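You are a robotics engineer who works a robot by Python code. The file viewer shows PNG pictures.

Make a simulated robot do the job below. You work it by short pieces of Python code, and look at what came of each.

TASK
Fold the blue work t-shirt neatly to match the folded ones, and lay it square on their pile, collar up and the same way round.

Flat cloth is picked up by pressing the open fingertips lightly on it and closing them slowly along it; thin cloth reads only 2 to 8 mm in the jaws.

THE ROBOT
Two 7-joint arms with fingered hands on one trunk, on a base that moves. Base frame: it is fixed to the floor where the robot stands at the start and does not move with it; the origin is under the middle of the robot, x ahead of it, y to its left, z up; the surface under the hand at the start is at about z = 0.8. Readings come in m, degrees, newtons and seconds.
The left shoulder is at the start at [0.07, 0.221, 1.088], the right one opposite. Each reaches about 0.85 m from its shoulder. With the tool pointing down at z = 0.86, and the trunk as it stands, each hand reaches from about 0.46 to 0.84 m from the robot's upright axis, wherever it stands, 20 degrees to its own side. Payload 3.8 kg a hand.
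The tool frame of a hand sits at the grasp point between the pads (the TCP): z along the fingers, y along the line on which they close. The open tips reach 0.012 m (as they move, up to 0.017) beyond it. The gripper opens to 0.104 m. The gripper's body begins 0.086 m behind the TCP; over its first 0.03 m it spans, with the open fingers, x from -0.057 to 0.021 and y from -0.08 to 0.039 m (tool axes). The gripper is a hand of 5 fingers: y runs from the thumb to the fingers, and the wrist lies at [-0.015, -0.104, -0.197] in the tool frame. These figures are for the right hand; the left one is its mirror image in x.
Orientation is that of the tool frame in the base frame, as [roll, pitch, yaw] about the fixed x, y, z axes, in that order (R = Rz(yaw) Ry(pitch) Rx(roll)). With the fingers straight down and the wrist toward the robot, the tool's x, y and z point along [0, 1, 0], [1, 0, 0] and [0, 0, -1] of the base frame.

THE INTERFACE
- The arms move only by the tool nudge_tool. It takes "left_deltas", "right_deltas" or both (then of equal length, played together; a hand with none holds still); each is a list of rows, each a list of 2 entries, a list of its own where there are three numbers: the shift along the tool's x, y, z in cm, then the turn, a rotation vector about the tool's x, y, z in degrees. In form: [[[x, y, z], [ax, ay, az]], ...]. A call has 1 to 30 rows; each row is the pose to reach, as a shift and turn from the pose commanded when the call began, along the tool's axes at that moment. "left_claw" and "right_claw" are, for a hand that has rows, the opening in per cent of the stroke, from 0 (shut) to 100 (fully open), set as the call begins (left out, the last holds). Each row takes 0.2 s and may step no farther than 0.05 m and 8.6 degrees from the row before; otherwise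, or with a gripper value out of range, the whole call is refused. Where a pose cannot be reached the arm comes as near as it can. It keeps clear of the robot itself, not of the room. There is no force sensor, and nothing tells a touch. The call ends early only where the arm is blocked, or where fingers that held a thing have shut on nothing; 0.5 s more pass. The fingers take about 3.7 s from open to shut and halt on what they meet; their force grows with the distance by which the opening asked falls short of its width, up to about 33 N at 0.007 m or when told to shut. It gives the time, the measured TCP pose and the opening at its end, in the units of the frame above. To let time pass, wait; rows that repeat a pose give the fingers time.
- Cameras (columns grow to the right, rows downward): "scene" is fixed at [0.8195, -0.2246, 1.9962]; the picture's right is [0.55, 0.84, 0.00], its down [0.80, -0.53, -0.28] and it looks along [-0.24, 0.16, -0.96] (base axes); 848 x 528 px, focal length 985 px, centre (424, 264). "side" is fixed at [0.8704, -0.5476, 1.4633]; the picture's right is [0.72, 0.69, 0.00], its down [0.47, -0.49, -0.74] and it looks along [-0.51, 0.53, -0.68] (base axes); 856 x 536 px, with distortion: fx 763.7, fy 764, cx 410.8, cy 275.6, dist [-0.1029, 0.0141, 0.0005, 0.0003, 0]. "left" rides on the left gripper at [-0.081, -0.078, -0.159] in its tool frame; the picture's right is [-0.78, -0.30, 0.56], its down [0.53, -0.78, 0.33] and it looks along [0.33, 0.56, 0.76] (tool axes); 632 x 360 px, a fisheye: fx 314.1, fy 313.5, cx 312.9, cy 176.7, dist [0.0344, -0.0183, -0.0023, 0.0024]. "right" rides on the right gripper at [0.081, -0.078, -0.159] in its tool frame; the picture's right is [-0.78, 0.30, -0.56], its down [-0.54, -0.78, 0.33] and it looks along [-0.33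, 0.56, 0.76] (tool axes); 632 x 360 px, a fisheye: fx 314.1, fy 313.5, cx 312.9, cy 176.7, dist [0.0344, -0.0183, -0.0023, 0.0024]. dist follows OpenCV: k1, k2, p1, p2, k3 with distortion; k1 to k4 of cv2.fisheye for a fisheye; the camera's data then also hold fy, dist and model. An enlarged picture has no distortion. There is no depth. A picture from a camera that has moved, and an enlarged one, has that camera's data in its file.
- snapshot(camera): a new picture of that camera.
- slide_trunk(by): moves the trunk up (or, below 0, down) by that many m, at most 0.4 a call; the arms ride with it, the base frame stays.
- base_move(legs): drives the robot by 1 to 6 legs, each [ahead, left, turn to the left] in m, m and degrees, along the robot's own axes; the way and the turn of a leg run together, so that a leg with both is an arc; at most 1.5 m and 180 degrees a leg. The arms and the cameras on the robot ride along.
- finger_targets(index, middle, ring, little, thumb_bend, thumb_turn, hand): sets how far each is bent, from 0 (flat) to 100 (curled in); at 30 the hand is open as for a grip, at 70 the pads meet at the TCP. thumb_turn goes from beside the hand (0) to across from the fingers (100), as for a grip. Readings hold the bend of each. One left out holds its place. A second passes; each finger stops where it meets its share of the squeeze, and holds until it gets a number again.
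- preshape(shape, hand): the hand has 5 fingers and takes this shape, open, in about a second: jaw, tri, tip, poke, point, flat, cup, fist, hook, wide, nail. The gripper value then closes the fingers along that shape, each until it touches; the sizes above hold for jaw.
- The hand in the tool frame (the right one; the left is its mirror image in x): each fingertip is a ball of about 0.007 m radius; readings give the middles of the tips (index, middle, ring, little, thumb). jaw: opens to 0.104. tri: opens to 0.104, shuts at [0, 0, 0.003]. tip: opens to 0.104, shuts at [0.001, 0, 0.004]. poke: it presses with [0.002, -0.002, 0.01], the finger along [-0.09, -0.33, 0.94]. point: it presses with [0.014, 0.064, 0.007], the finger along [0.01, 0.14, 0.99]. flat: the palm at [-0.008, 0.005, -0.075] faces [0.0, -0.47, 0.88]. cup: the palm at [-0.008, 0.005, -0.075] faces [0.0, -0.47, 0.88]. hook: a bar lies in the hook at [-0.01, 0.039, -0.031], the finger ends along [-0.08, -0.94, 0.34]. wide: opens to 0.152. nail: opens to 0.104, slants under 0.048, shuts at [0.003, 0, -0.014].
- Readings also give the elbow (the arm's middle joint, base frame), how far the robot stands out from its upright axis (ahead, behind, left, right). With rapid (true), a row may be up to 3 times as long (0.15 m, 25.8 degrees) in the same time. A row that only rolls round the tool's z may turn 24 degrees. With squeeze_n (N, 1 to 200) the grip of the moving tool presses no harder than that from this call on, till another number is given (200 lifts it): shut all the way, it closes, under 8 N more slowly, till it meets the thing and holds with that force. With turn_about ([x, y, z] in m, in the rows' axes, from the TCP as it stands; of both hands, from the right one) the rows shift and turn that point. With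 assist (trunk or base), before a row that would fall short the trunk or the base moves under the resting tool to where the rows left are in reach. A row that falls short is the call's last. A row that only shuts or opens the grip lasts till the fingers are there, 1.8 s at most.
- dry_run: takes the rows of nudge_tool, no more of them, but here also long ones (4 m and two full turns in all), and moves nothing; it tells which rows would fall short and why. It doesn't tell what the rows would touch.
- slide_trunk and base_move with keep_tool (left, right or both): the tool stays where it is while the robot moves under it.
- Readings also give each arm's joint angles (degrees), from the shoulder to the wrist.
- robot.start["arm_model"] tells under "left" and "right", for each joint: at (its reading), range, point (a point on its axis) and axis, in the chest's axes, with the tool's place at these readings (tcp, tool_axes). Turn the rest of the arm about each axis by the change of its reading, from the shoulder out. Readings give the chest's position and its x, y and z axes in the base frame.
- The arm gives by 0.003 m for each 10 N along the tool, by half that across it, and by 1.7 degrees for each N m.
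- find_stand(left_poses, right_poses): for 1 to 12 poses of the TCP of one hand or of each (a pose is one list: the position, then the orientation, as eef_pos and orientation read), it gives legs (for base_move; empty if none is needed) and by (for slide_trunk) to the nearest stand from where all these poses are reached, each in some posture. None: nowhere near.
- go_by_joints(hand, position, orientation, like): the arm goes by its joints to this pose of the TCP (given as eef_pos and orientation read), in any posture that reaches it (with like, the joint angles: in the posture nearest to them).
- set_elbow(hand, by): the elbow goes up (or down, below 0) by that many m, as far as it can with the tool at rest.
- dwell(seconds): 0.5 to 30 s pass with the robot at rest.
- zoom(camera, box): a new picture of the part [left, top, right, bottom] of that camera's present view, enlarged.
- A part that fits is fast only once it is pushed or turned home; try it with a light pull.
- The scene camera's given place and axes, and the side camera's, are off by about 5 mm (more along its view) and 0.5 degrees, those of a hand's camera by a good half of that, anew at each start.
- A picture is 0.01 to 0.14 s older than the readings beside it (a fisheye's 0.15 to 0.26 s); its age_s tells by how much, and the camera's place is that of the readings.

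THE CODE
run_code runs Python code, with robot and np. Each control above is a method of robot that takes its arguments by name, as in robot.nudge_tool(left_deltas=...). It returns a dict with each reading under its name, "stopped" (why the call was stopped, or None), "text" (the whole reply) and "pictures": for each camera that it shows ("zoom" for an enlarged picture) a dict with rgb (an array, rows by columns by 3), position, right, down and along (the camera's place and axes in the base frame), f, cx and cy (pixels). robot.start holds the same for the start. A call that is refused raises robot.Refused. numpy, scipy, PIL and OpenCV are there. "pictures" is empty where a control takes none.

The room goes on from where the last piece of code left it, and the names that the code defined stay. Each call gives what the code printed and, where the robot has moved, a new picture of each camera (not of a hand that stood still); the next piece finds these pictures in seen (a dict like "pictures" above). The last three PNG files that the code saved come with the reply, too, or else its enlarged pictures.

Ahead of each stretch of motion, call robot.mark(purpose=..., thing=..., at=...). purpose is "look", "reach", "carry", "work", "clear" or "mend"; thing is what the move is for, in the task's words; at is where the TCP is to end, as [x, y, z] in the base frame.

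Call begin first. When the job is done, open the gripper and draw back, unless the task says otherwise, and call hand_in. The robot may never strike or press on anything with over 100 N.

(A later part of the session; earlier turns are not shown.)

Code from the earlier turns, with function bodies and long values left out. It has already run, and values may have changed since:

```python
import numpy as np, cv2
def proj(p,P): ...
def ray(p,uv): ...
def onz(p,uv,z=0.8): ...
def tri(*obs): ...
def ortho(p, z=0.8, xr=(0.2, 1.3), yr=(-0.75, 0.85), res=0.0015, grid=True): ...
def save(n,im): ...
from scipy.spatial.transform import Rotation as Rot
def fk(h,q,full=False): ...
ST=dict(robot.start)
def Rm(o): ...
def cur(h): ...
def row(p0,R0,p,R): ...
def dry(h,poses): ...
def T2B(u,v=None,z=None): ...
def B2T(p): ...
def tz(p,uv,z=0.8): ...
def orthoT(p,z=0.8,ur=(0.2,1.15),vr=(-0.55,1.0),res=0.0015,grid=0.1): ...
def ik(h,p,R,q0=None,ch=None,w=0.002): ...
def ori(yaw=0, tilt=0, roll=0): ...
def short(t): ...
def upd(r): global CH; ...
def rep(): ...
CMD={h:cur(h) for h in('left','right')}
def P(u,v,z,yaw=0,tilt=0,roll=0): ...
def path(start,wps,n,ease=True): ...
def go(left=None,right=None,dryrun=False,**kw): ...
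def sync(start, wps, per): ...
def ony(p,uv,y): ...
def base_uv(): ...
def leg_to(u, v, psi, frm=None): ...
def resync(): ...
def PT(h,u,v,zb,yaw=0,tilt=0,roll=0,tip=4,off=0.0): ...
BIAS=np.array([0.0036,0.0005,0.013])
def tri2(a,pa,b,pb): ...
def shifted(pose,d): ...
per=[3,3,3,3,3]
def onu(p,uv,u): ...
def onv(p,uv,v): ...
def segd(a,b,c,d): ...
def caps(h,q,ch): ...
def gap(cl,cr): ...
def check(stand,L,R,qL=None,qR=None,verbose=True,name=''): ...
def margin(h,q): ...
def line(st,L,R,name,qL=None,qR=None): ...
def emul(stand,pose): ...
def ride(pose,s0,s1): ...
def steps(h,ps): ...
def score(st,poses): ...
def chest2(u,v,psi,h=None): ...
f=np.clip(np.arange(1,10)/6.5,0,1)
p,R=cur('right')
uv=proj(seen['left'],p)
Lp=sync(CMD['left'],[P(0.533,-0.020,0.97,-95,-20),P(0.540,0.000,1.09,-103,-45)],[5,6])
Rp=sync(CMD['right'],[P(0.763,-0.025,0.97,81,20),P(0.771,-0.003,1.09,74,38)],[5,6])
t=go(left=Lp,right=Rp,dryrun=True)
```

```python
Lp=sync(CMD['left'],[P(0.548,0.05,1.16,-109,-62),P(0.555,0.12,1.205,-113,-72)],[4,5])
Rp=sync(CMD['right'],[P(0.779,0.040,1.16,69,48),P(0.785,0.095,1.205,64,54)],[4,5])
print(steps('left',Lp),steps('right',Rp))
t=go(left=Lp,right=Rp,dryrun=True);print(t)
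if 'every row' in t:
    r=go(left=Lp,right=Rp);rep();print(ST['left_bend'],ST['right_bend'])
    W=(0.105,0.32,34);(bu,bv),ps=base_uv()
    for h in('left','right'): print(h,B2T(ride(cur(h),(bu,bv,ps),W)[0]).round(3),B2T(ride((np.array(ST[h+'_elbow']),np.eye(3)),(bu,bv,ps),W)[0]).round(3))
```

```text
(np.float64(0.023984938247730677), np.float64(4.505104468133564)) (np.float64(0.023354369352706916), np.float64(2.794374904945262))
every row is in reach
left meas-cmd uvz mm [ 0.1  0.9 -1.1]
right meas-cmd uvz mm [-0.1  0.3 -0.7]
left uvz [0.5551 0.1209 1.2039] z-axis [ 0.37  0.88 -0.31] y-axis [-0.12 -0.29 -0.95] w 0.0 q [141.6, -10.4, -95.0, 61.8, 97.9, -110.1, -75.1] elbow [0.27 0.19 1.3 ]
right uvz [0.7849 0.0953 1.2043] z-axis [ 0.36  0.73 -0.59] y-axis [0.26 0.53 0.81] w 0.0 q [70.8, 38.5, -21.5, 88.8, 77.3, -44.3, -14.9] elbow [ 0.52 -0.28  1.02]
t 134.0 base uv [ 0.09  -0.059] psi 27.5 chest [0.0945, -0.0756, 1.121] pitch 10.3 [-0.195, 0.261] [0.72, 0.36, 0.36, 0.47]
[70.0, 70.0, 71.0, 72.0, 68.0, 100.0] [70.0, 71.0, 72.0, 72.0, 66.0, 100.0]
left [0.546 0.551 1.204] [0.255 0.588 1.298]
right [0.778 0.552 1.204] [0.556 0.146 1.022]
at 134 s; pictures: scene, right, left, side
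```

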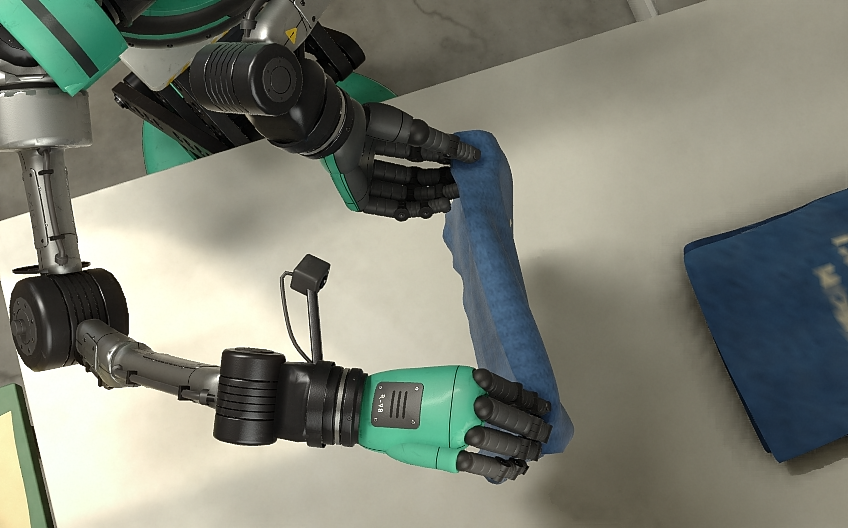

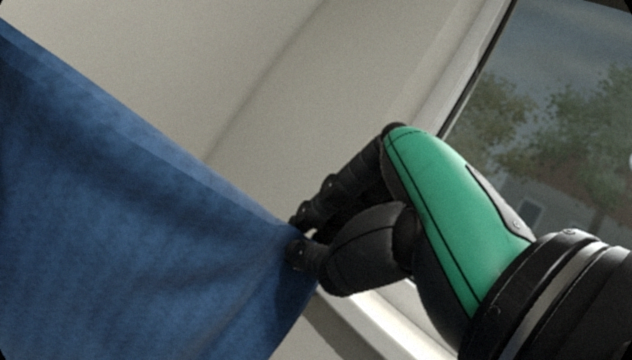

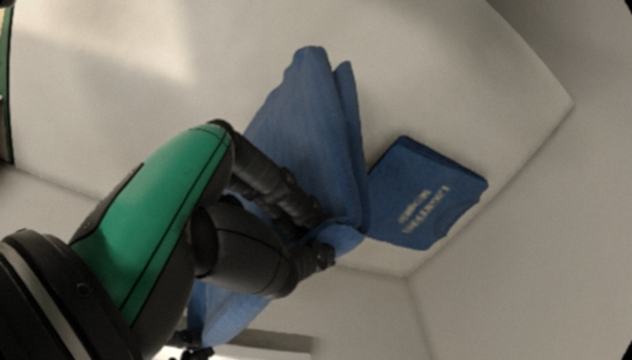

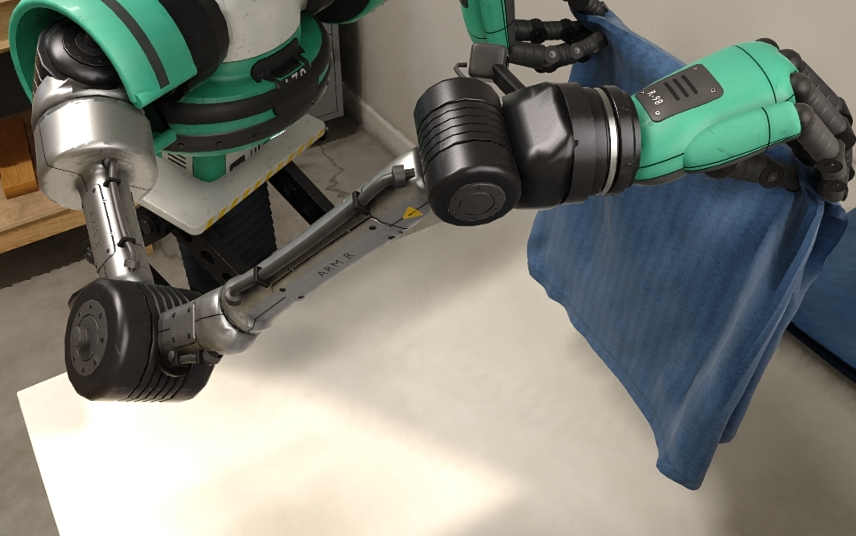

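```python
rep()
pics={c:robot.snapshot(camera=c)['pictures'][c] for c in ['scene','side','left','right']}
save('a.png',pics['scene']['rgb']); save('b.png',pics['side']['rgb'])
save('c.png',np.vstack([pics['left']['rgb'],pics['right']['rgb']]))
```

```text
left uvz [0.5551 0.1209 1.2039] z-axis [ 0.37  0.88 -0.31] y-axis [-0.12 -0.29 -0.95] w 0.0 q [141.6, -10.4, -95.0, 61.8, 97.9, -110.1, -75.1] elbow [0.27 0.19 1.3 ]
right uvz [0.7849 0.0953 1.2043] z-axis [ 0.36  0.73 -0.59] y-axis [0.26 0.53 0.81] w 0.0 q [70.8, 38.5, -21.5, 88.8, 77.3, -44.3, -14.9] elbow [ 0.52 -0.28  1.02]
t 134.0 base uv [ 0.09  -0.059] psi 27.5 chest [0.0945, -0.0756, 1.121] pitch 10.3 [-0.195, 0.261] [0.72, 0.36, 0.36, 0.47]
at 136 s; pictures: a.png, b.png, c.png
```

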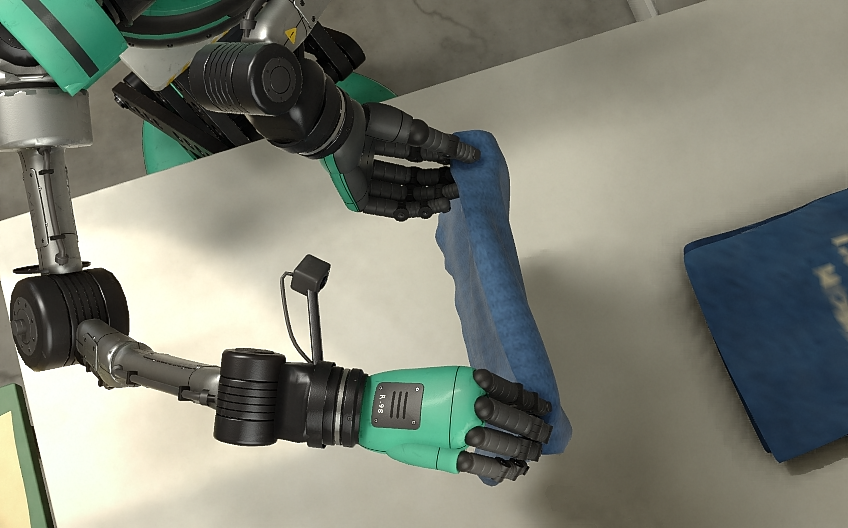

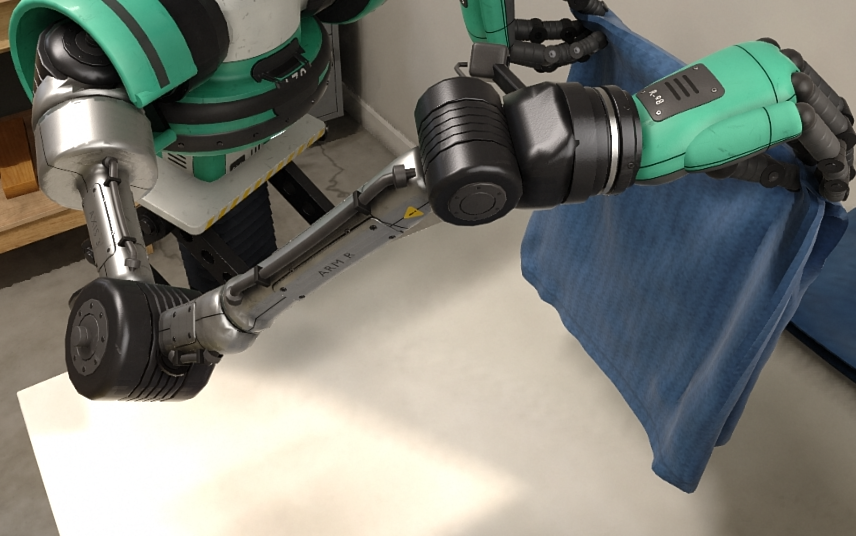

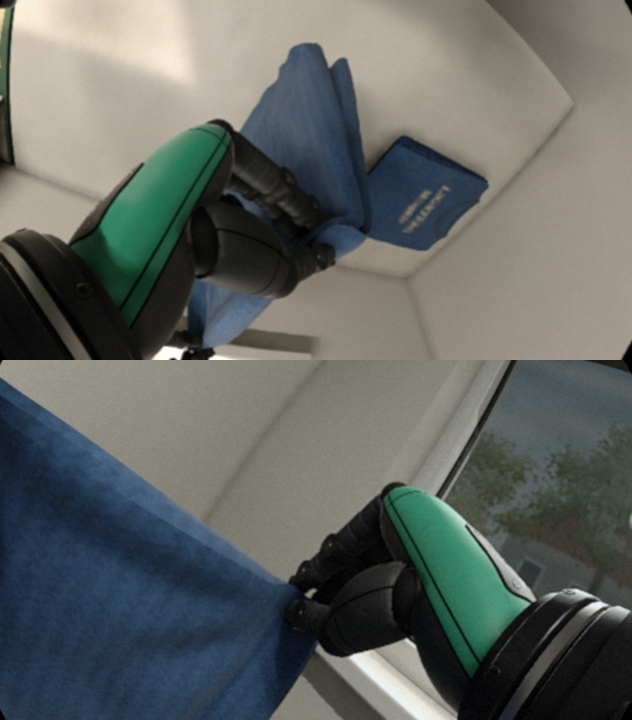

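```python
robot.mark(purpose='carry',thing='blue work t-shirt',at=[float(x) for x in T2B(0.66,0.55,1.204)])
r=upd(robot.base_move(legs=[leg_to(0.105,0.32,34)])); print(r['stopped']); resync(); rep()
```

```text
None
left uvz [0.5462 0.5511 1.2047] z-axis [ 0.26  0.91 -0.31] y-axis [-0.09 -0.3  -0.95] w 0.0 q [141.7, -10.6, -95.0, 61.5, 97.9, -110.2, -75.3] elbow [0.26 0.59 1.3 ]
right uvz [0.7779 0.5524 1.2047] z-axis [ 0.27  0.76 -0.59] y-axis [0.2  0.55 0.81] w 0.0 q [70.9, 38.5, -21.5, 88.6, 77.4, -44.4, -15.1] elbow [0.56 0.15 1.02]
t 139.4 base uv [0.107 0.316] psi 33.9 chest [0.1998, 0.291, 1.1209] pitch 10.3 [-0.195, 0.261] [0.72, 0.35, 0.36, 0.47]
at 139 s; pictures: scene, right, left, side
```

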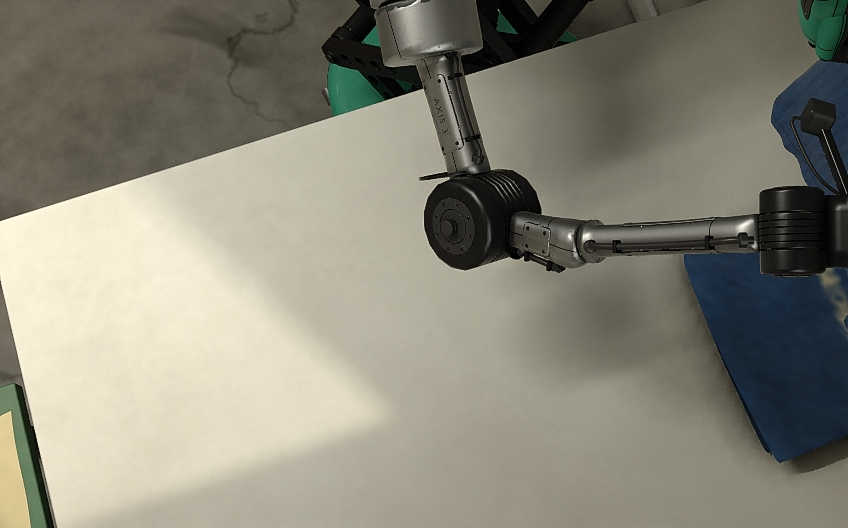

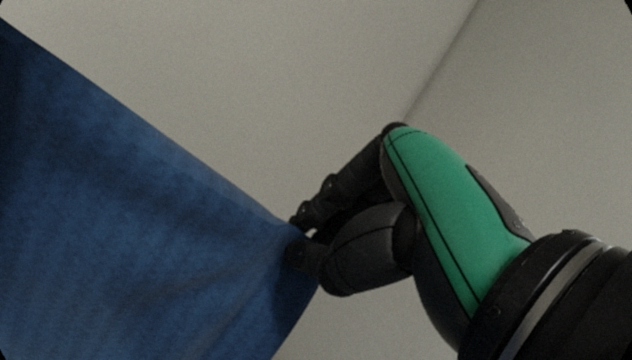

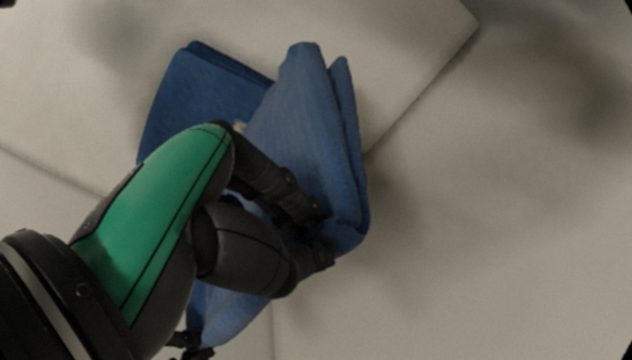

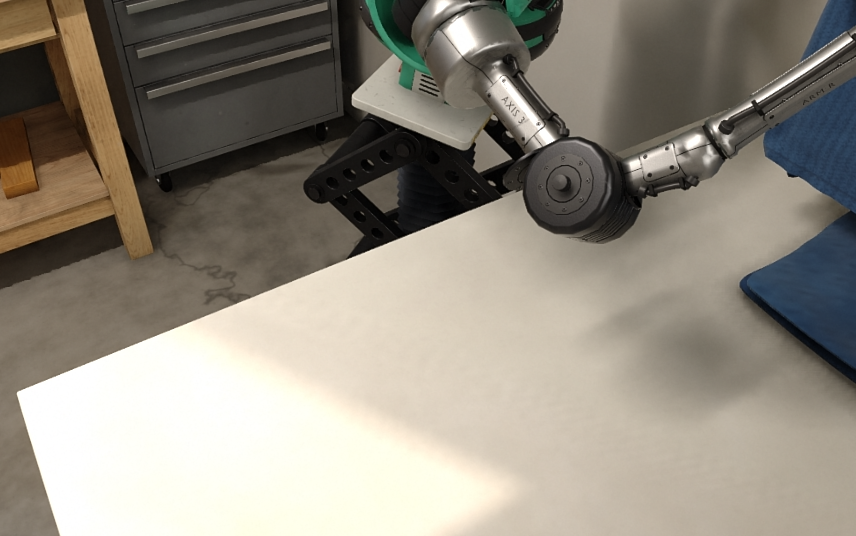

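```python
L0=seen['left']; S0=seen['scene']; D0=seen['side']
zl=robot.zoom(camera='left',box=[110,0,500,260])['pictures']['zoom']
zs=robot.zoom(camera='scene',box=[688,40,848,240])['pictures']['zoom']
zd=robot.zoom(camera='side',box=[696,80,856,280])['pictures']['zoom']
save('a.png',zl['rgb']);save('b.png',zs['rgb']);save('c.png',zd['rgb'])
print(B2T(L0['position']), zl['rgb'].shape, zs['rgb'].shape, zd['rgb'].shape)
```

```text
[0.43287186 0.45091529 1.3278    ] (632, 632, 3) (528, 848, 3) (537, 856, 3)
at 142 s; pictures: a.png, b.png, c.png
```

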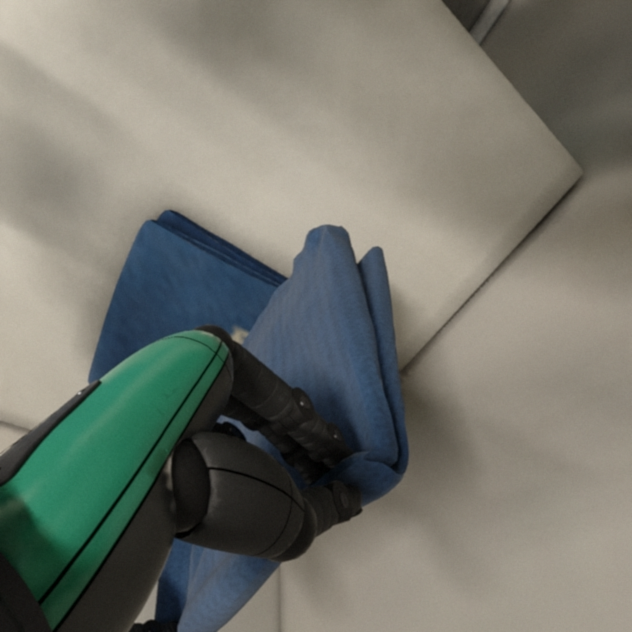

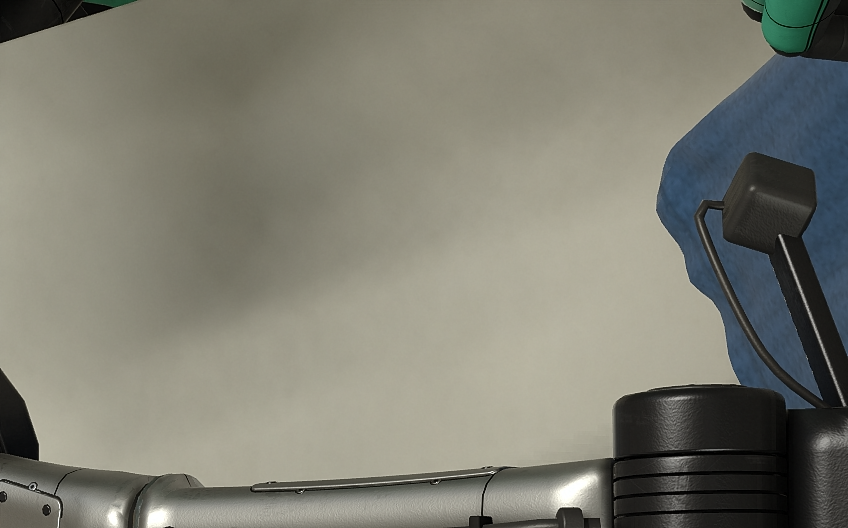

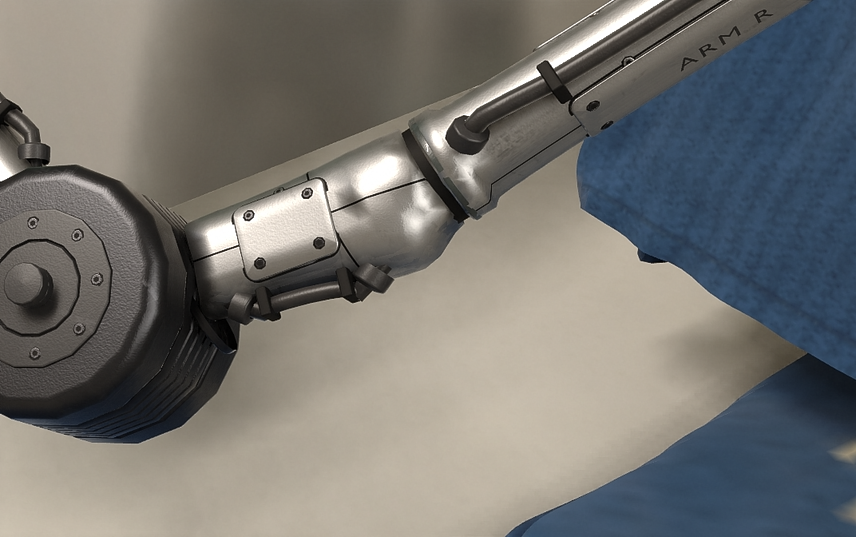

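```python
print('hem near corner',tri2(zs,(657,205),zd,(581,207)), tri2(zs,(668,152),zd,(581,150)))
x,e=tri((zl,(310,232)),(zs,(657,205)));print(B2T(x).round(3),e)
x,e=tri((zl,(345,230)),(zs,(668,152)));print(B2T(x).round(3),e)
x,e=tri((zl,(380,248)),(zd,(645,260)));print('collar near corner',B2T(x).round(3),e)
for px in [(583,173),(400,372),(470,35)]: print('table',tz(zl,px,0.8))
for px in [(168,210),(147,222),(90,370),(285,280)]: print('pile',tz(zl,px,0.81),tz(zl,px,0.825))
save('a.png',orthoT(L0,0.82,(0.3,1.1),(0.2,0.95),0.001))
for px in [(686,250),(779,462),(770,452)]: print(tz(S0,px,0.81),tz(S0,px,0.825))
print(BIAS)
```

```text
hem near corner (array([0.513, 0.557, 0.905]), 0.0019) (array([0.499, 0.559, 0.932]), 0.0027)
[0.518 0.538 0.926] [0.000136860302031277, 0.00013686030203117453]
[0.496 0.562 0.92 ] [0.005293440446800966, 0.0052934404468009625]
collar near corner [0.508 0.647 0.823] [0.00169690188093709, 0.0016969018809368996]
table [0.295 0.815 0.8  ]
table [0.652 0.817 0.8  ]
table [0.293 0.596 0.8  ]
pile [0.614 0.409 0.81 ] [0.608 0.41  0.825]
pile [0.64  0.394 0.81 ] [0.634 0.395 0.825]
pile [0.889 0.395 0.81 ] [0.876 0.397 0.825]
pile [0.613 0.568 0.81 ] [0.608 0.565 0.825]
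[0.61  0.414 0.81 ] [0.613 0.409 0.825]
[0.888 0.413 0.81 ] [0.888 0.407 0.825]
[0.874 0.407 0.81 ] [0.874 0.402 0.825]
[0.0036 0.0005 0.013 ]
at 142 s; pictures: a.png
```

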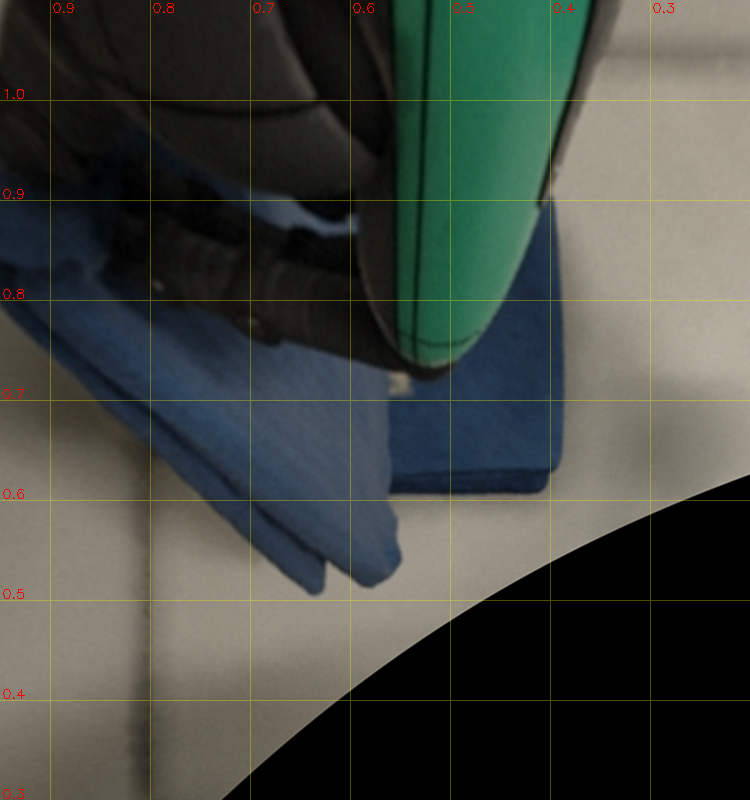

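```python
def onplane(p,uv,axis,val):
    o,d=ray(p,uv);o=B2T(o);d=B2T(d);t=(val-o[axis])/d[axis];return (o+t*d).round(3)
D1=pics['side'];S1=pics['scene']
print('far hem corner',tri2(S1,(490,486),D1,(693,492)))
print('near hem corner',tri2(S1,(437,238),D1,(522,272)))
for u in (0.80,0.82,0.84):
    print(u,'hem far',onplane(D1,(693,492),0,u),'collar far lowest visible',onplane(D1,(718,447),0,u),'top',onplane(D1,(845,215),0,u))
for z in (0.83,0.86,0.89): print(z,'collar near',onplane(zl,(380,248),2,z),'hem near',onplane(zl,(328,226),2,z))
zd2=robot.zoom(camera='side',box=[756,120,856,220])['pictures']['zoom']
save('a.png',zd2['rgb'])
save('b.png',cv2.resize(D1['rgb'][150:520,490:856],None,fx=2.4,fy=2.4,interpolation=cv2.INTER_CUBIC))
zr=robot.zoom(camera='right',box=[0,0,400,360])['pictures']['zoom'];save('c.png',zr['rgb'])
```

```text
far hem corner (array([0.812, 0.076, 0.894]), 0.0043)
near hem corner (array([0.523, 0.114, 0.912]), 0.0014)
0.8 hem far [0.8   0.106 0.838] collar far lowest visible [0.8   0.113 0.906] top [0.8   0.143 1.153]
0.82 hem far [0.82  0.058 0.909] collar far lowest visible [0.82  0.064 0.969] top [0.82  0.09  1.188]
0.84 hem far [0.84  0.01  0.979] collar far lowest visible [0.84  0.015 1.032] top [0.84  0.038 1.223]
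0.83 collar near [0.506 0.643 0.83 ] hem near [0.52  0.573 0.83 ]
0.86 collar near [0.501 0.632 0.86 ] hem near [0.515 0.565 0.86 ]
0.89 collar near [0.497 0.62  0.89 ] hem near [0.51  0.558 0.89 ]
at 142 s; pictures: a.png, b.png, c.png
```

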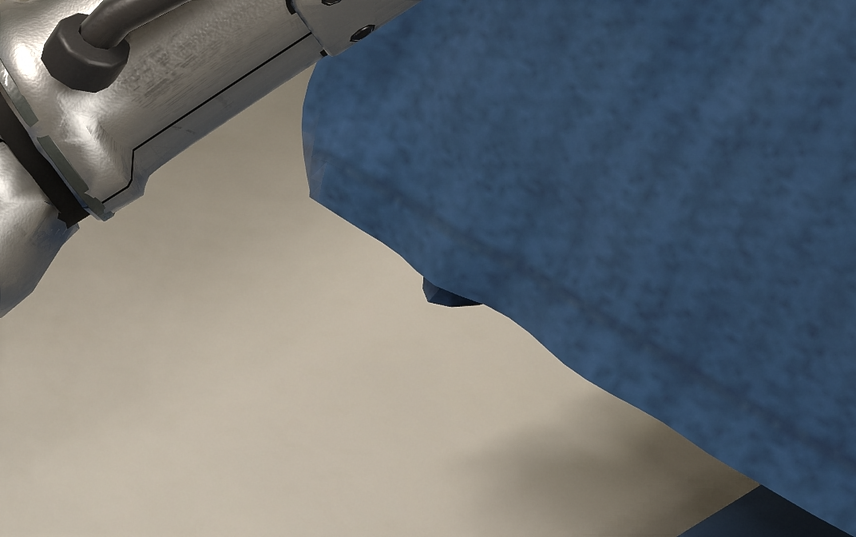

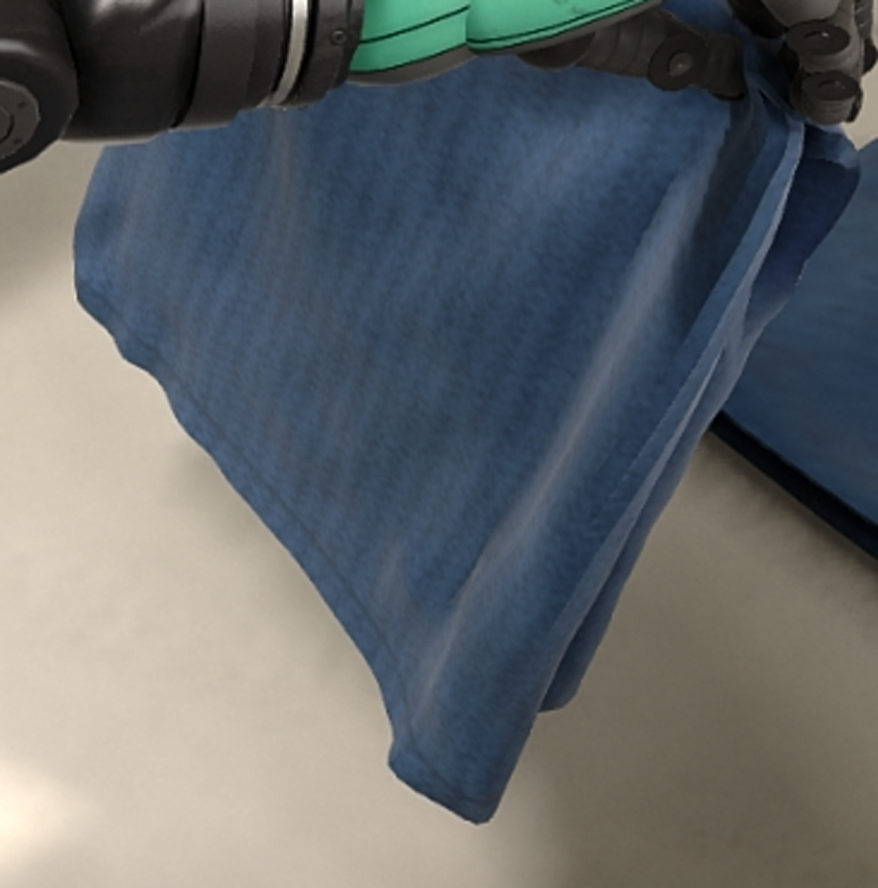

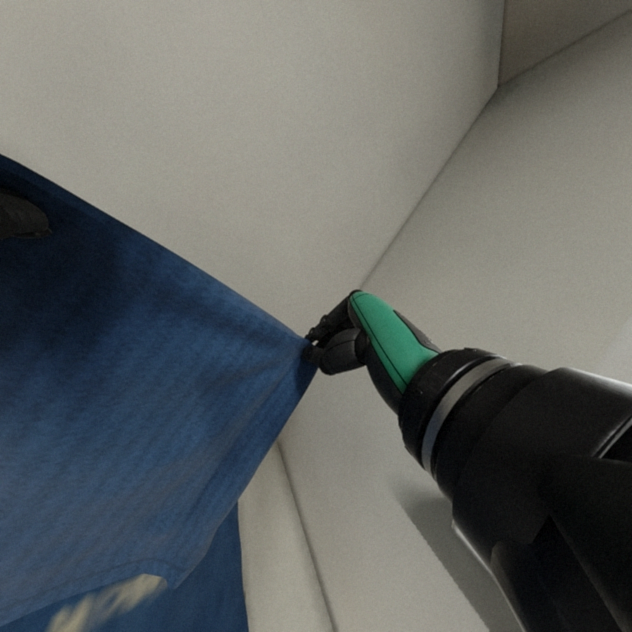

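```python
for u in (0.50,0.52,0.54,0.56,0.6): print(u,onplane(zd2,(440,305),0,u)+BIAS)
zr2=robot.zoom(camera='right',box=[0,200,330,360])['pictures']['zoom'];save('a.png',zr2['rgb'])
zl2=robot.zoom(camera='left',box=[260,20,380,140])['pictures']['zoom'];save('b.png',zl2['rgb'])
print(B2T(zr['position']))
print('hem far by right cam',onplane(zr,(175,587),2,0.89), onplane(zr,(175,587),2,0.87))
print('pile far edge',tz(zr,(240,505),0.825),tz(zr,(247,630),0.825),'table corner',tz(zr,(280,441),0.8))
```

```text
0.5 [0.5036 0.6705 0.821 ]
0.52 [0.5236 0.6295 0.849 ]
0.54 [0.5436 0.5875 0.876 ]
0.56 [0.5636 0.5465 0.904 ]
0.6 [0.6036 0.4625 0.959 ]
[0.6432966  0.41381975 1.2351    ]
hem far by right cam [0.783 0.518 0.89 ] [0.791 0.524 0.87 ]
pile far edge [0.908 0.593 0.825] [0.902 0.467 0.825] table corner [1.087 0.727 0.8  ]
at 142 s; pictures: a.png, b.png
```

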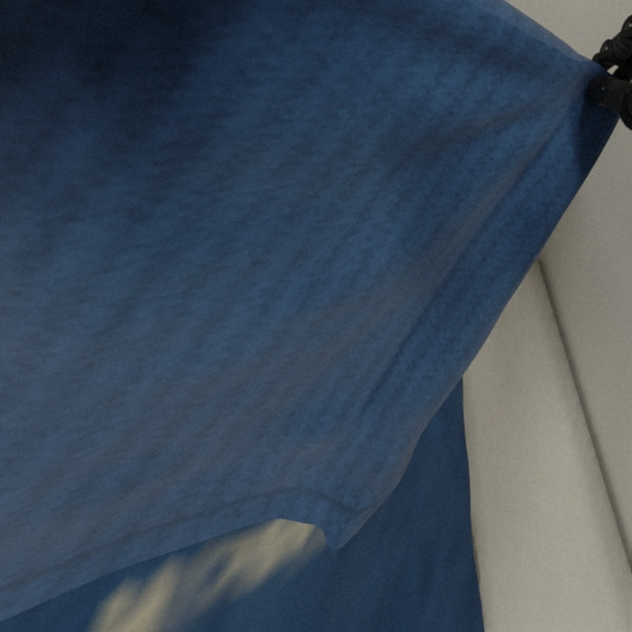

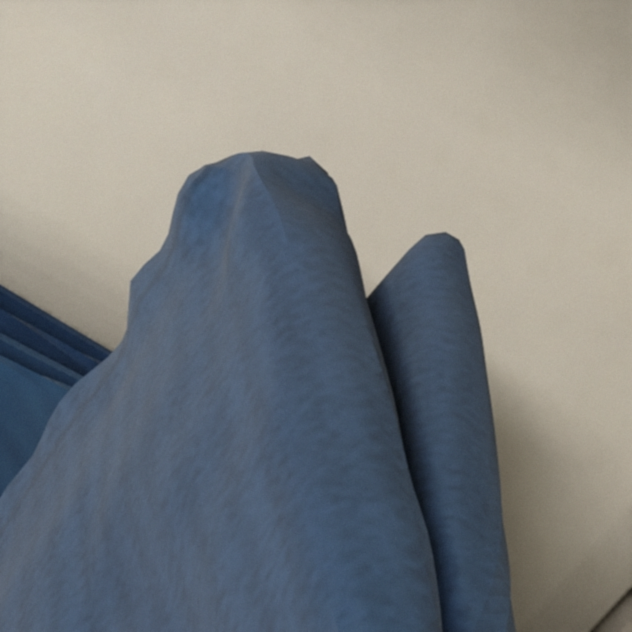

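```python
print('right cam in scene',proj(zs,np.array(zr['position'])), proj(S1,np.array(pics['right']['position'])))
save('a.png',orthoT(zr,0.825,(0.6,1.15),(0.3,0.9),0.0008))
for px in [(278,441),(300,520),(330,630)]: print(tz(zr,px,0.8))
for px in [(0,424),(28,433)]: print('far edge by left',tz(zl,px,0.8))
vt=0.765
LW=[P(0.60,0.68,1.215,-113,-77),P(0.636,vt,1.19,-118,-80),P(0.636,vt,1.14,-118,-76),P(0.636,0.69,1.10,-110,-58),P(0.636,0.61,1.03,-102,-40),P(0.636,0.53,0.95,-95,-25),P(0.636,0.46,0.885,-88,-15)]
RW=[P(0.83,0.68,1.215,62,56),P(0.866,vt,1.19,56,58),P(0.866,vt,1.14,56,54),P(0.866,0.69,1.10,60,48),P(0.866,0.61,1.03,66,42),P(0.866,0.53,0.95,72,35),P(0.866,0.46,0.885,76,30)]
per=[5,4,3,4,4,4,4]
Lp=sync(CMD['left'],LW,per);Rp=sync(CMD['right'],RW,per)
print(steps('left',Lp),steps('right',Rp))
print(go(left=Lp,right=Rp,dryrun=True))
```

```text
right cam in scene [802.55524159 250.36317028] [327.00457698 295.36007488]
[1.078 0.728 0.8  ]
[1.069 0.537 0.8  ]
[1.061 0.406 0.8  ]
far edge by left [1.077 0.304 0.8  ]
far edge by left [1.078 0.344 0.8  ]
Traceback (most recent call last):
  File "code84", line 6, in <module>
    LW=[P(0.60,0.68,1.215,-113,-77),P(0.636,vt,1.19,-118,-80),P(0.636,vt,1.14,-118,-76),P(0.636,0.69,1.10,-110,-58),P(0.636,0.61,1.03,-102,-40),P(0.636,0.53,0.95,-95,-25),P(0.636,0.46,0.885,-88,-15)]
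        ~^^^^^^^^^^^^^^^^^^^^^^^^^^
  File "code12", line 5, in P
    def P(u,v,z,yaw=0,tilt=0,roll=0): return (T2B(u,v,z),ori(yaw,tilt,roll))
                                                         ~~~^^^^^^^^^^^^^^^
  File "code10", line 13, in ori
    return RT@Rot.from_euler('z',yaw,degrees=True).as_matrix()@D0@Rot.from_euler('xy',[-tilt,roll],degrees=True).as_matrix()
           ~~~~~~~~~~~~~~~~~~~~~~~~~~~~~~~~~~~~~~~~~~~~~~~~~~~^~~
ValueError: matmul: Input operand 1 does not have enough dimensions (has 0, gufunc core with signature (n?,k),(k,m?)->(n?,m?) requires 1)
at 142 s; pictures: a.png
```

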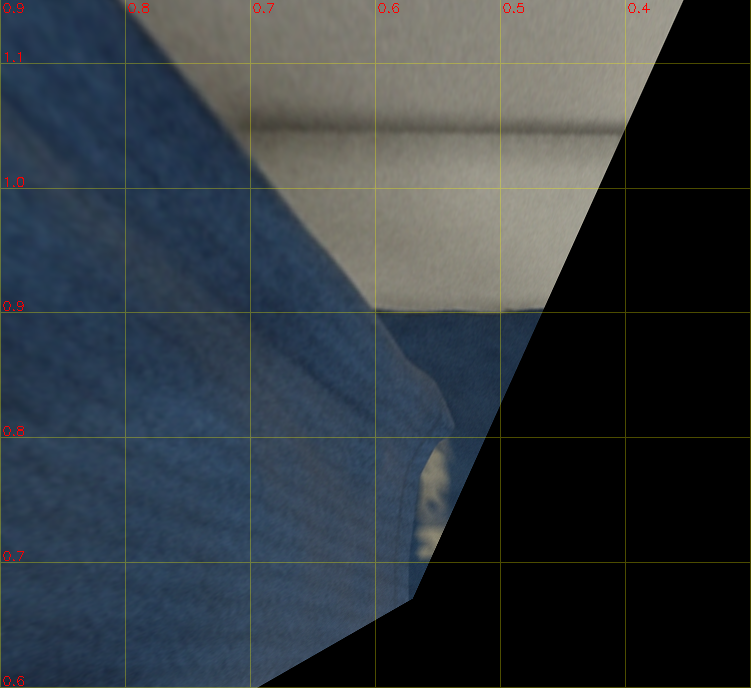

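```python
sideW=D0; sceneW=S0; leftW=L0
D0=np.array([[0,1,0],[1,0,0],[0,0,-1]],float).T
for h,y,t in(('left',-113+6.4,-72),('right',64+6.4,54)):
    print(h,np.degrees(Rot.from_matrix(ori(y,t,0).T@cur(h)[1]).magnitude()))
import types
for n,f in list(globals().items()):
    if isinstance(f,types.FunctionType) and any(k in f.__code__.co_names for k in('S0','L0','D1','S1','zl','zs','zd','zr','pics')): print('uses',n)
vt=0.765;ul=0.641;ur=0.871
LW=[P(0.60,0.68,1.215,-113,-77),P(ul,vt,1.19,-118,-80),P(ul,vt,1.145,-118,-76),P(ul,0.69,1.105,-110,-58),P(ul,0.61,1.035,-102,-40),P(ul,0.53,0.955,-95,-25),P(ul,0.46,0.89,-88,-15)]
RW=[P(0.83,0.68,1.215,62,56),P(ur,vt,1.19,56,58),P(ur,vt,1.145,56,54),P(ur,0.69,1.105,60,48),P(ur,0.61,1.035,66,42),P(ur,0.53,0.955,72,35),P(ur,0.46,0.89,76,30)]
per=[5,4,3,4,4,4,4]
Lp=sync(CMD['left'],LW,per);Rp=sync(CMD['right'],RW,per)
print(steps('left',Lp),steps('right',Rp))
print(go(left=Lp,right=Rp,dryrun=True))
zs3=robot.zoom(camera='scene',box=[668,230,848,480])['pictures']['zoom']
save('a.png',orthoT(zs3,0.82,(0.57,0.93),(0.35,0.62),0.0004))
```

```text
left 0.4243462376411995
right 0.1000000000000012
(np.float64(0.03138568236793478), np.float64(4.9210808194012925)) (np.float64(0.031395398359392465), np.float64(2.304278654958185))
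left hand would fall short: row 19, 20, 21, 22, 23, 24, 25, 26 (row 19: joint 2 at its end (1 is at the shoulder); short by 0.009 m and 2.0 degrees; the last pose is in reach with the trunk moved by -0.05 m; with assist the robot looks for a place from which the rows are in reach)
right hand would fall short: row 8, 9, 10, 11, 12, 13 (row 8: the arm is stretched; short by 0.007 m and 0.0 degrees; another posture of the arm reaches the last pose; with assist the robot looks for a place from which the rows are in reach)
at 142 s; pictures: scene, side, a.png
```

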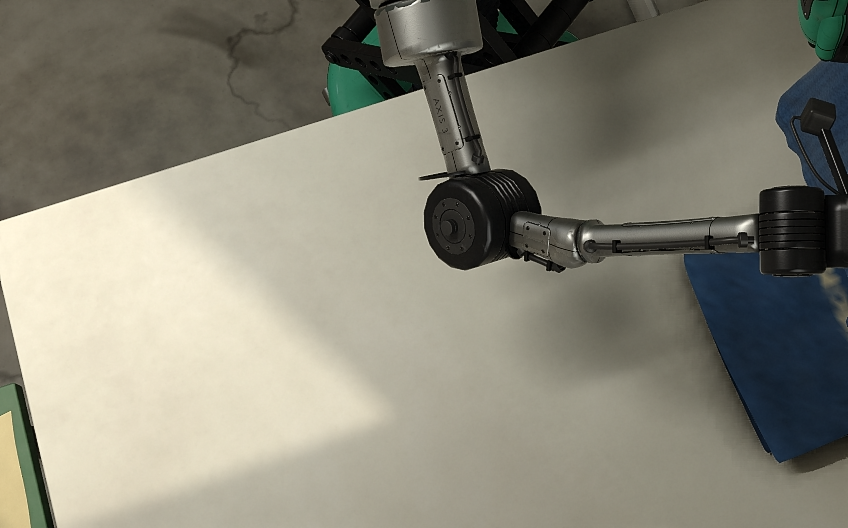

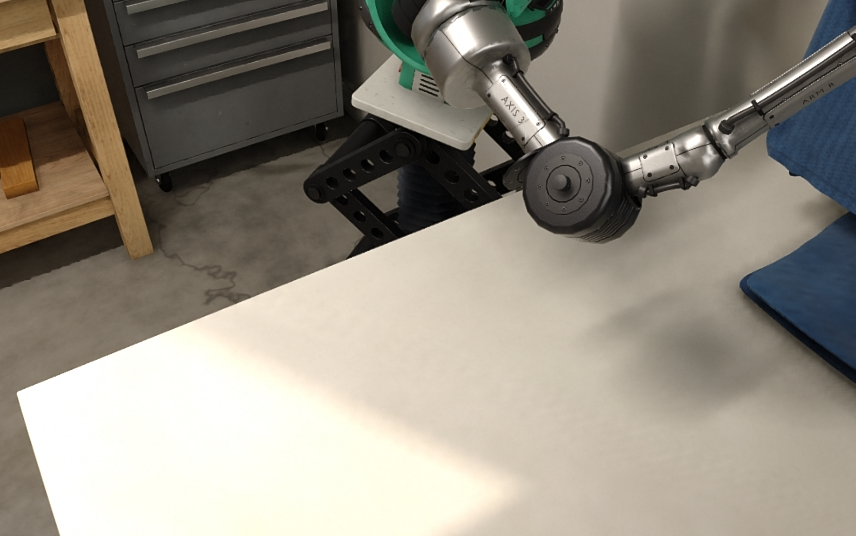

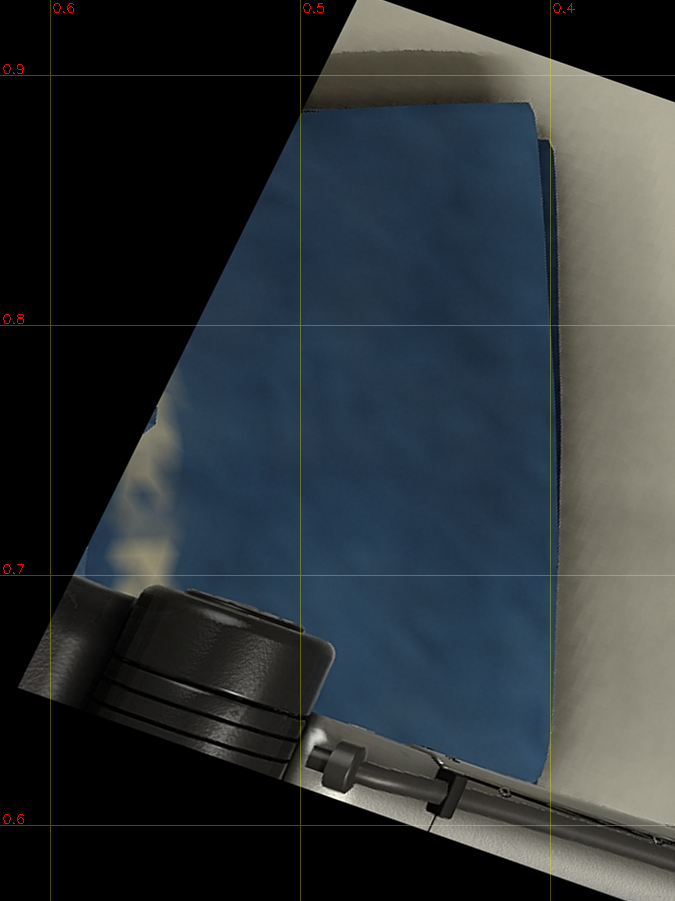

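```python
def mk(vt,ul,ur,ly,lt,ry,rt):
    pts=[(None,0.68,1.215),(1,vt,1.19),(1,vt,1.145),(1,0.69,1.105),(1,0.61,1.035),(1,0.53,0.955),(1,0.46,0.89)]
    LW=[P(ul if a else ul-0.04,v,z,y,t) for (a,v,z),y,t in zip(pts,ly,lt)]
    RW=[P(ur if a else ur-0.04,v,z,y,t) for (a,v,z),y,t in zip(pts,ry,rt)]
    return sync(CMD['left'],LW,per),sync(CMD['right'],RW,per)
ly0=[-113,-118,-118,-110,-102,-95,-88];lt0=[-77,-80,-76,-58,-40,-25,-15]
ry0=[62,56,56,60,66,72,76];rt0=[56,58,54,48,42,35,30]
for vt,ur,dy,dt in[(0.755,0.866,0,0),(0.76,0.868,0,4),(0.76,0.868,-4,0),(0.76,0.868,-4,4),(0.765,0.871,-4,8),(0.76,0.868,4,4),(0.76,0.868,0,8)]:
    ry=[y+dy*w for y,w in zip(ry0,[.5,1,1,.5,0,0,0])];rt=[t+dt*w for t,w in zip(rt0,[.5,1,1,.5,0,0,0])]
    Lp,Rp=mk(vt,ur-0.23,ur,ly0,lt0,ry,rt);print(vt,ur,dy,dt,go(right=Rp,dryrun=True)[:130])
for ly,lt in[(ly0,lt0),([-113,-118,-118,-112,-106,-100,-94],lt0),([-110,-112,-112,-104,-96,-90,-85],lt0),(ly0,[-77,-80,-76,-54,-32,-18,-10]),(ly0,[-77,-80,-76,-62,-48,-33,-20]),([-113,-118,-118,-114,-110,-105,-100],[-77,-80,-76,-54,-32,-18,-10])]:
    Lp,Rp=mk(0.76,0.638,0.868,ly,lt,ry0,rt0);print(ly,lt,go(left=Lp,dryrun=True)[:170])
```

```text
0.755 0.866 0 0 every row is in reach
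0.76 0.868 0 4 right hand would fall short: row 9 (row 9: the arm is stretched; short by 0.004 m and 1.0 degrees; another posture of the arm reac
0.76 0.868 -4 0 every row is in reach
0.76 0.868 -4 4 every row is in reach
0.765 0.871 -4 8 right hand would fall short: row 9 (row 9: the arm is stretched; short by 0.004 m and 1.0 degrees; another posture of the arm reac
0.76 0.868 4 4 right hand would fall short: row 8, 9, 10, 11, 12, 13 (row 8: the arm is stretched; short by 0.005 m and 0.0 degrees; another post
0.76 0.868 0 8 every row is in reach
[-113, -118, -118, -110, -102, -95, -88] [-77, -80, -76, -58, -40, -25, -15] left hand would fall short: row 20, 21 (row 20: joint 2 at its end (1 is at the shoulder); short by 0.018 m and 3.0 degrees; another posture of the arm reaches the last p
[-113, -118, -118, -112, -106, -100, -94] [-77, -80, -76, -58, -40, -25, -15] left hand would fall short: row 24, 25, 26, 27, 28 (row 24: joint 2 at its end (1 is at the shoulder); short by 0.009 m and 1.0 degrees; the last pose is in reach with th
[-110, -112, -112, -104, -96, -90, -85] [-77, -80, -76, -58, -40, -25, -15] left hand would fall short: row 18, 19, 20, 21, 22 (row 18: joint 2 at its end (1 is at the shoulder); short by 0.026 m and 5.0 degrees; another posture of the arm reache
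[-113, -118, -118, -110, -102, -95, -88] [-77, -80, -76, -54, -32, -18, -10] left hand would fall short: row 18, 19, 20, 21, 22, 23, 24 (row 18: joint 2 at its end (1 is at the shoulder); short by 0.025 m and 6.0 degrees; another posture of the ar
[-113, -118, -118, -110, -102, -95, -88] [-77, -80, -76, -62, -48, -33, -20] left hand would fall short: row 26, 27, 28 (row 26: joint 2 at its end (1 is at the shoulder); short by 0.025 m and 4.0 degrees; the last pose is in reach with the trunk 
[-113, -118, -118, -114, -110, -105, -100] [-77, -80, -76, -54, -32, -18, -10] left hand would fall short: row 19, 20, 21, 22, 23, 24, 25, 26, 27, 28 (row 19: the arm is stretched; short by 0.027 m and 6.0 degrees; the last pose is in reach with the
at 142 s; pictures: scene, side
```

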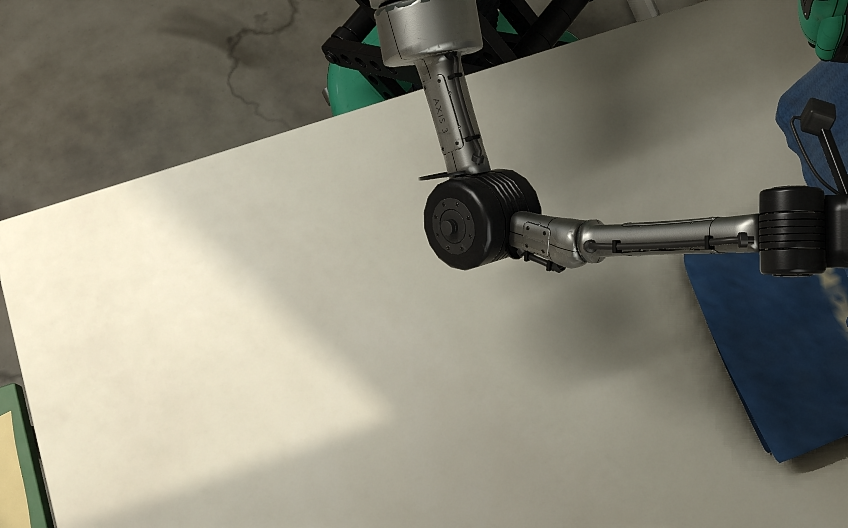

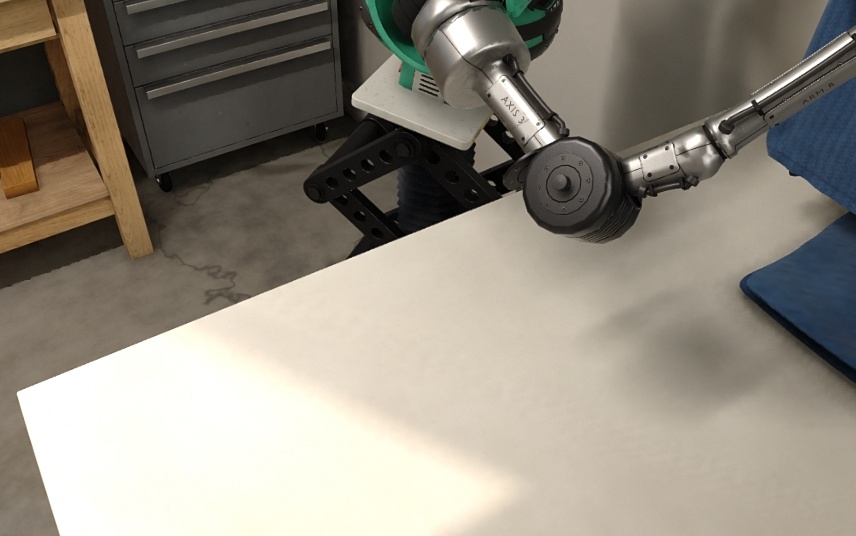

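```python
ry1=[60,52,52,58,66,72,76];rt1=[57,60,56,49,42,35,30]
import itertools
ok=[]
for ys in [(-110,-102,-95,-88),(-112,-106,-98,-88),(-114,-108,-98,-84),(-114,-108,-100,-92),(-110,-102,-92,-80)]:
  for ts in [(-58,-40,-25,-15),(-62,-46,-28,-12),(-64,-48,-30,-15),(-62,-44,-24,-6),(-66,-50,-30,-10)]:
    ly=ly0[:3]+list(ys);lt=lt0[:3]+list(ts)
    Lp,Rp=mk(0.76,0.638,0.868,ly,lt,ry1,rt1);t=go(left=Lp,dryrun=True)
    print(ys,ts,t[:140].replace('left hand would fall short:',''))
```

```text
(-110, -102, -95, -88) (-58, -40, -25, -15)  row 20, 21 (row 20: joint 2 at its end (1 is at the shoulder); short by 0.018 m and 3.0 degrees; another posture
(-110, -102, -95, -88) (-62, -46, -28, -12) every row is in reach
(-110, -102, -95, -88) (-64, -48, -30, -15) every row is in reach
(-110, -102, -95, -88) (-62, -44, -24, -6) every row is in reach
(-110, -102, -95, -88) (-66, -50, -30, -10) every row is in reach
(-112, -106, -98, -88) (-58, -40, -25, -15) every row is in reach
(-112, -106, -98, -88) (-62, -46, -28, -12) every row is in reach
(-112, -106, -98, -88) (-64, -48, -30, -15) every row is in reach
(-112, -106, -98, -88) (-62, -44, -24, -6)  row 24 (row 24: joint 2 at its end (1 is at the shoulder); short by 0.009 m and 2.0 degrees; another posture of 
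(-112, -106, -98, -88) (-66, -50, -30, -10) every row is in reach
(-114, -108, -98, -84) (-58, -40, -25, -15) every row is in reach
(-114, -108, -98, -84) (-62, -46, -28, -12) every row is in reach
(-114, -108, -98, -84) (-64, -48, -30, -15) every row is in reach
(-114, -108, -98, -84) (-62, -44, -24, -6)  row 24 (row 24: joint 2 at its end (1 is at the shoulder); short by 0.009 m and 2.0 degrees; another posture of 
(-114, -108, -98, -84) (-66, -50, -30, -10) every row is in reach
(-114, -108, -100, -92) (-58, -40, -25, -15)  row 24, 28 (row 24: joint 2 at its end (1 is at the shoulder); short by 0.009 m and 1.0 degrees; the last pose i
(-114, -108, -100, -92) (-62, -46, -28, -12) every row is in reach
(-114, -108, -100, -92) (-64, -48, -30, -15)  row 28 (row 28: joint 2 at its end (1 is at the shoulder); short by 0.023 m and 4.0 degrees; the last pose is in
(-114, -108, -100, -92) (-62, -44, -24, -6)  row 24, 25 (row 24: joint 2 at its end (1 is at the shoulder); short by 0.009 m and 2.0 degrees; another posture
(-114, -108, -100, -92) (-66, -50, -30, -10) every row is in reach
(-110, -102, -92, -80) (-58, -40, -25, -15)  row 20, 21 (row 20: joint 2 at its end (1 is at the shoulder); short by 0.018 m and 3.0 degrees; another posture
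(-110, -102, -92, -80) (-62, -46, -28, -12) every row is in reach
(-110, -102, -92, -80) (-64, -48, -30, -15) every row is in reach
(-110, -102, -92, -80) (-62, -44, -24, -6) every row is in reach
(-110, -102, -92, -80) (-66, -50, -30, -10) every row is in reach
at 142 s; pictures: scene, side
```

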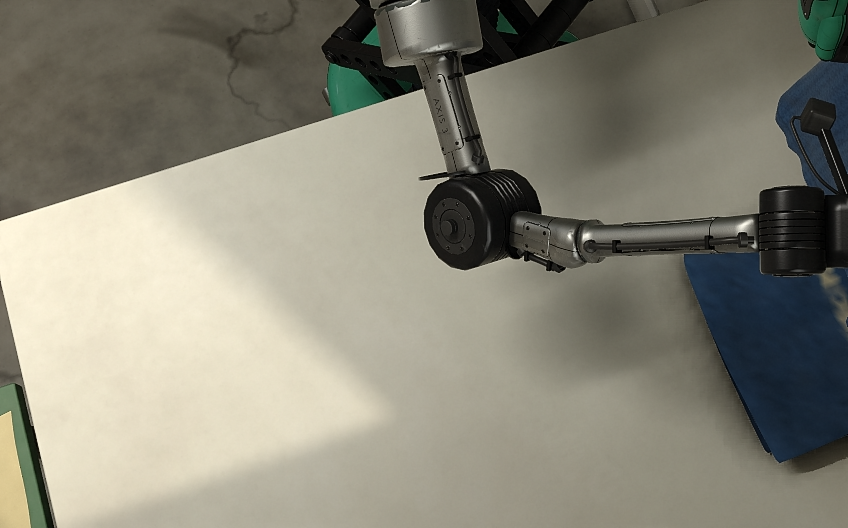

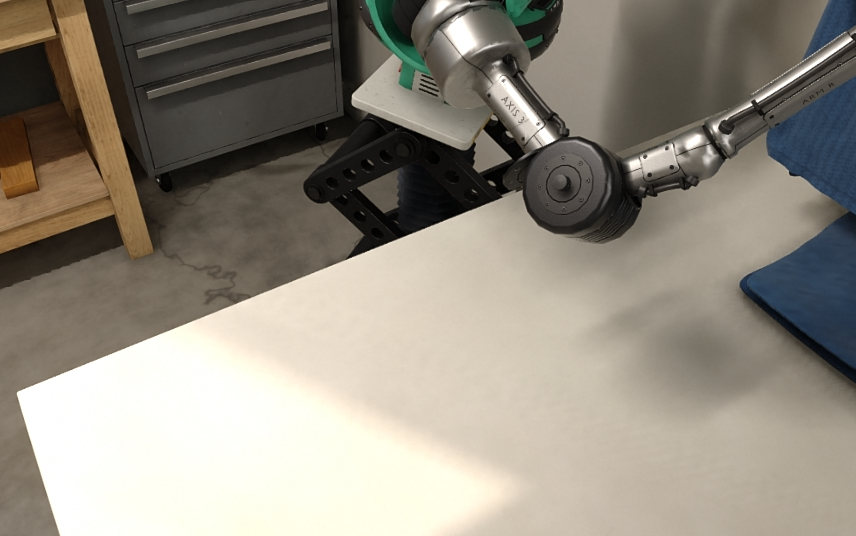

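```python
ly=ly0[:3]+[-110,-102,-95,-86];lt=lt0[:3]+[-65,-49,-30,-12]
Lp,Rp=mk(0.76,0.638,0.868,ly,lt,ry1,rt1)
print(steps('left',Lp),steps('right',Rp));print(go(left=Lp,right=Rp,dryrun=True))
```

```text
(np.float64(0.030672698211372137), np.float64(5.059335629836763)) (np.float64(0.030163493812717636), np.float64(2.6565996551468554))
every row is in reach
at 142 s; pictures: scene, side
```

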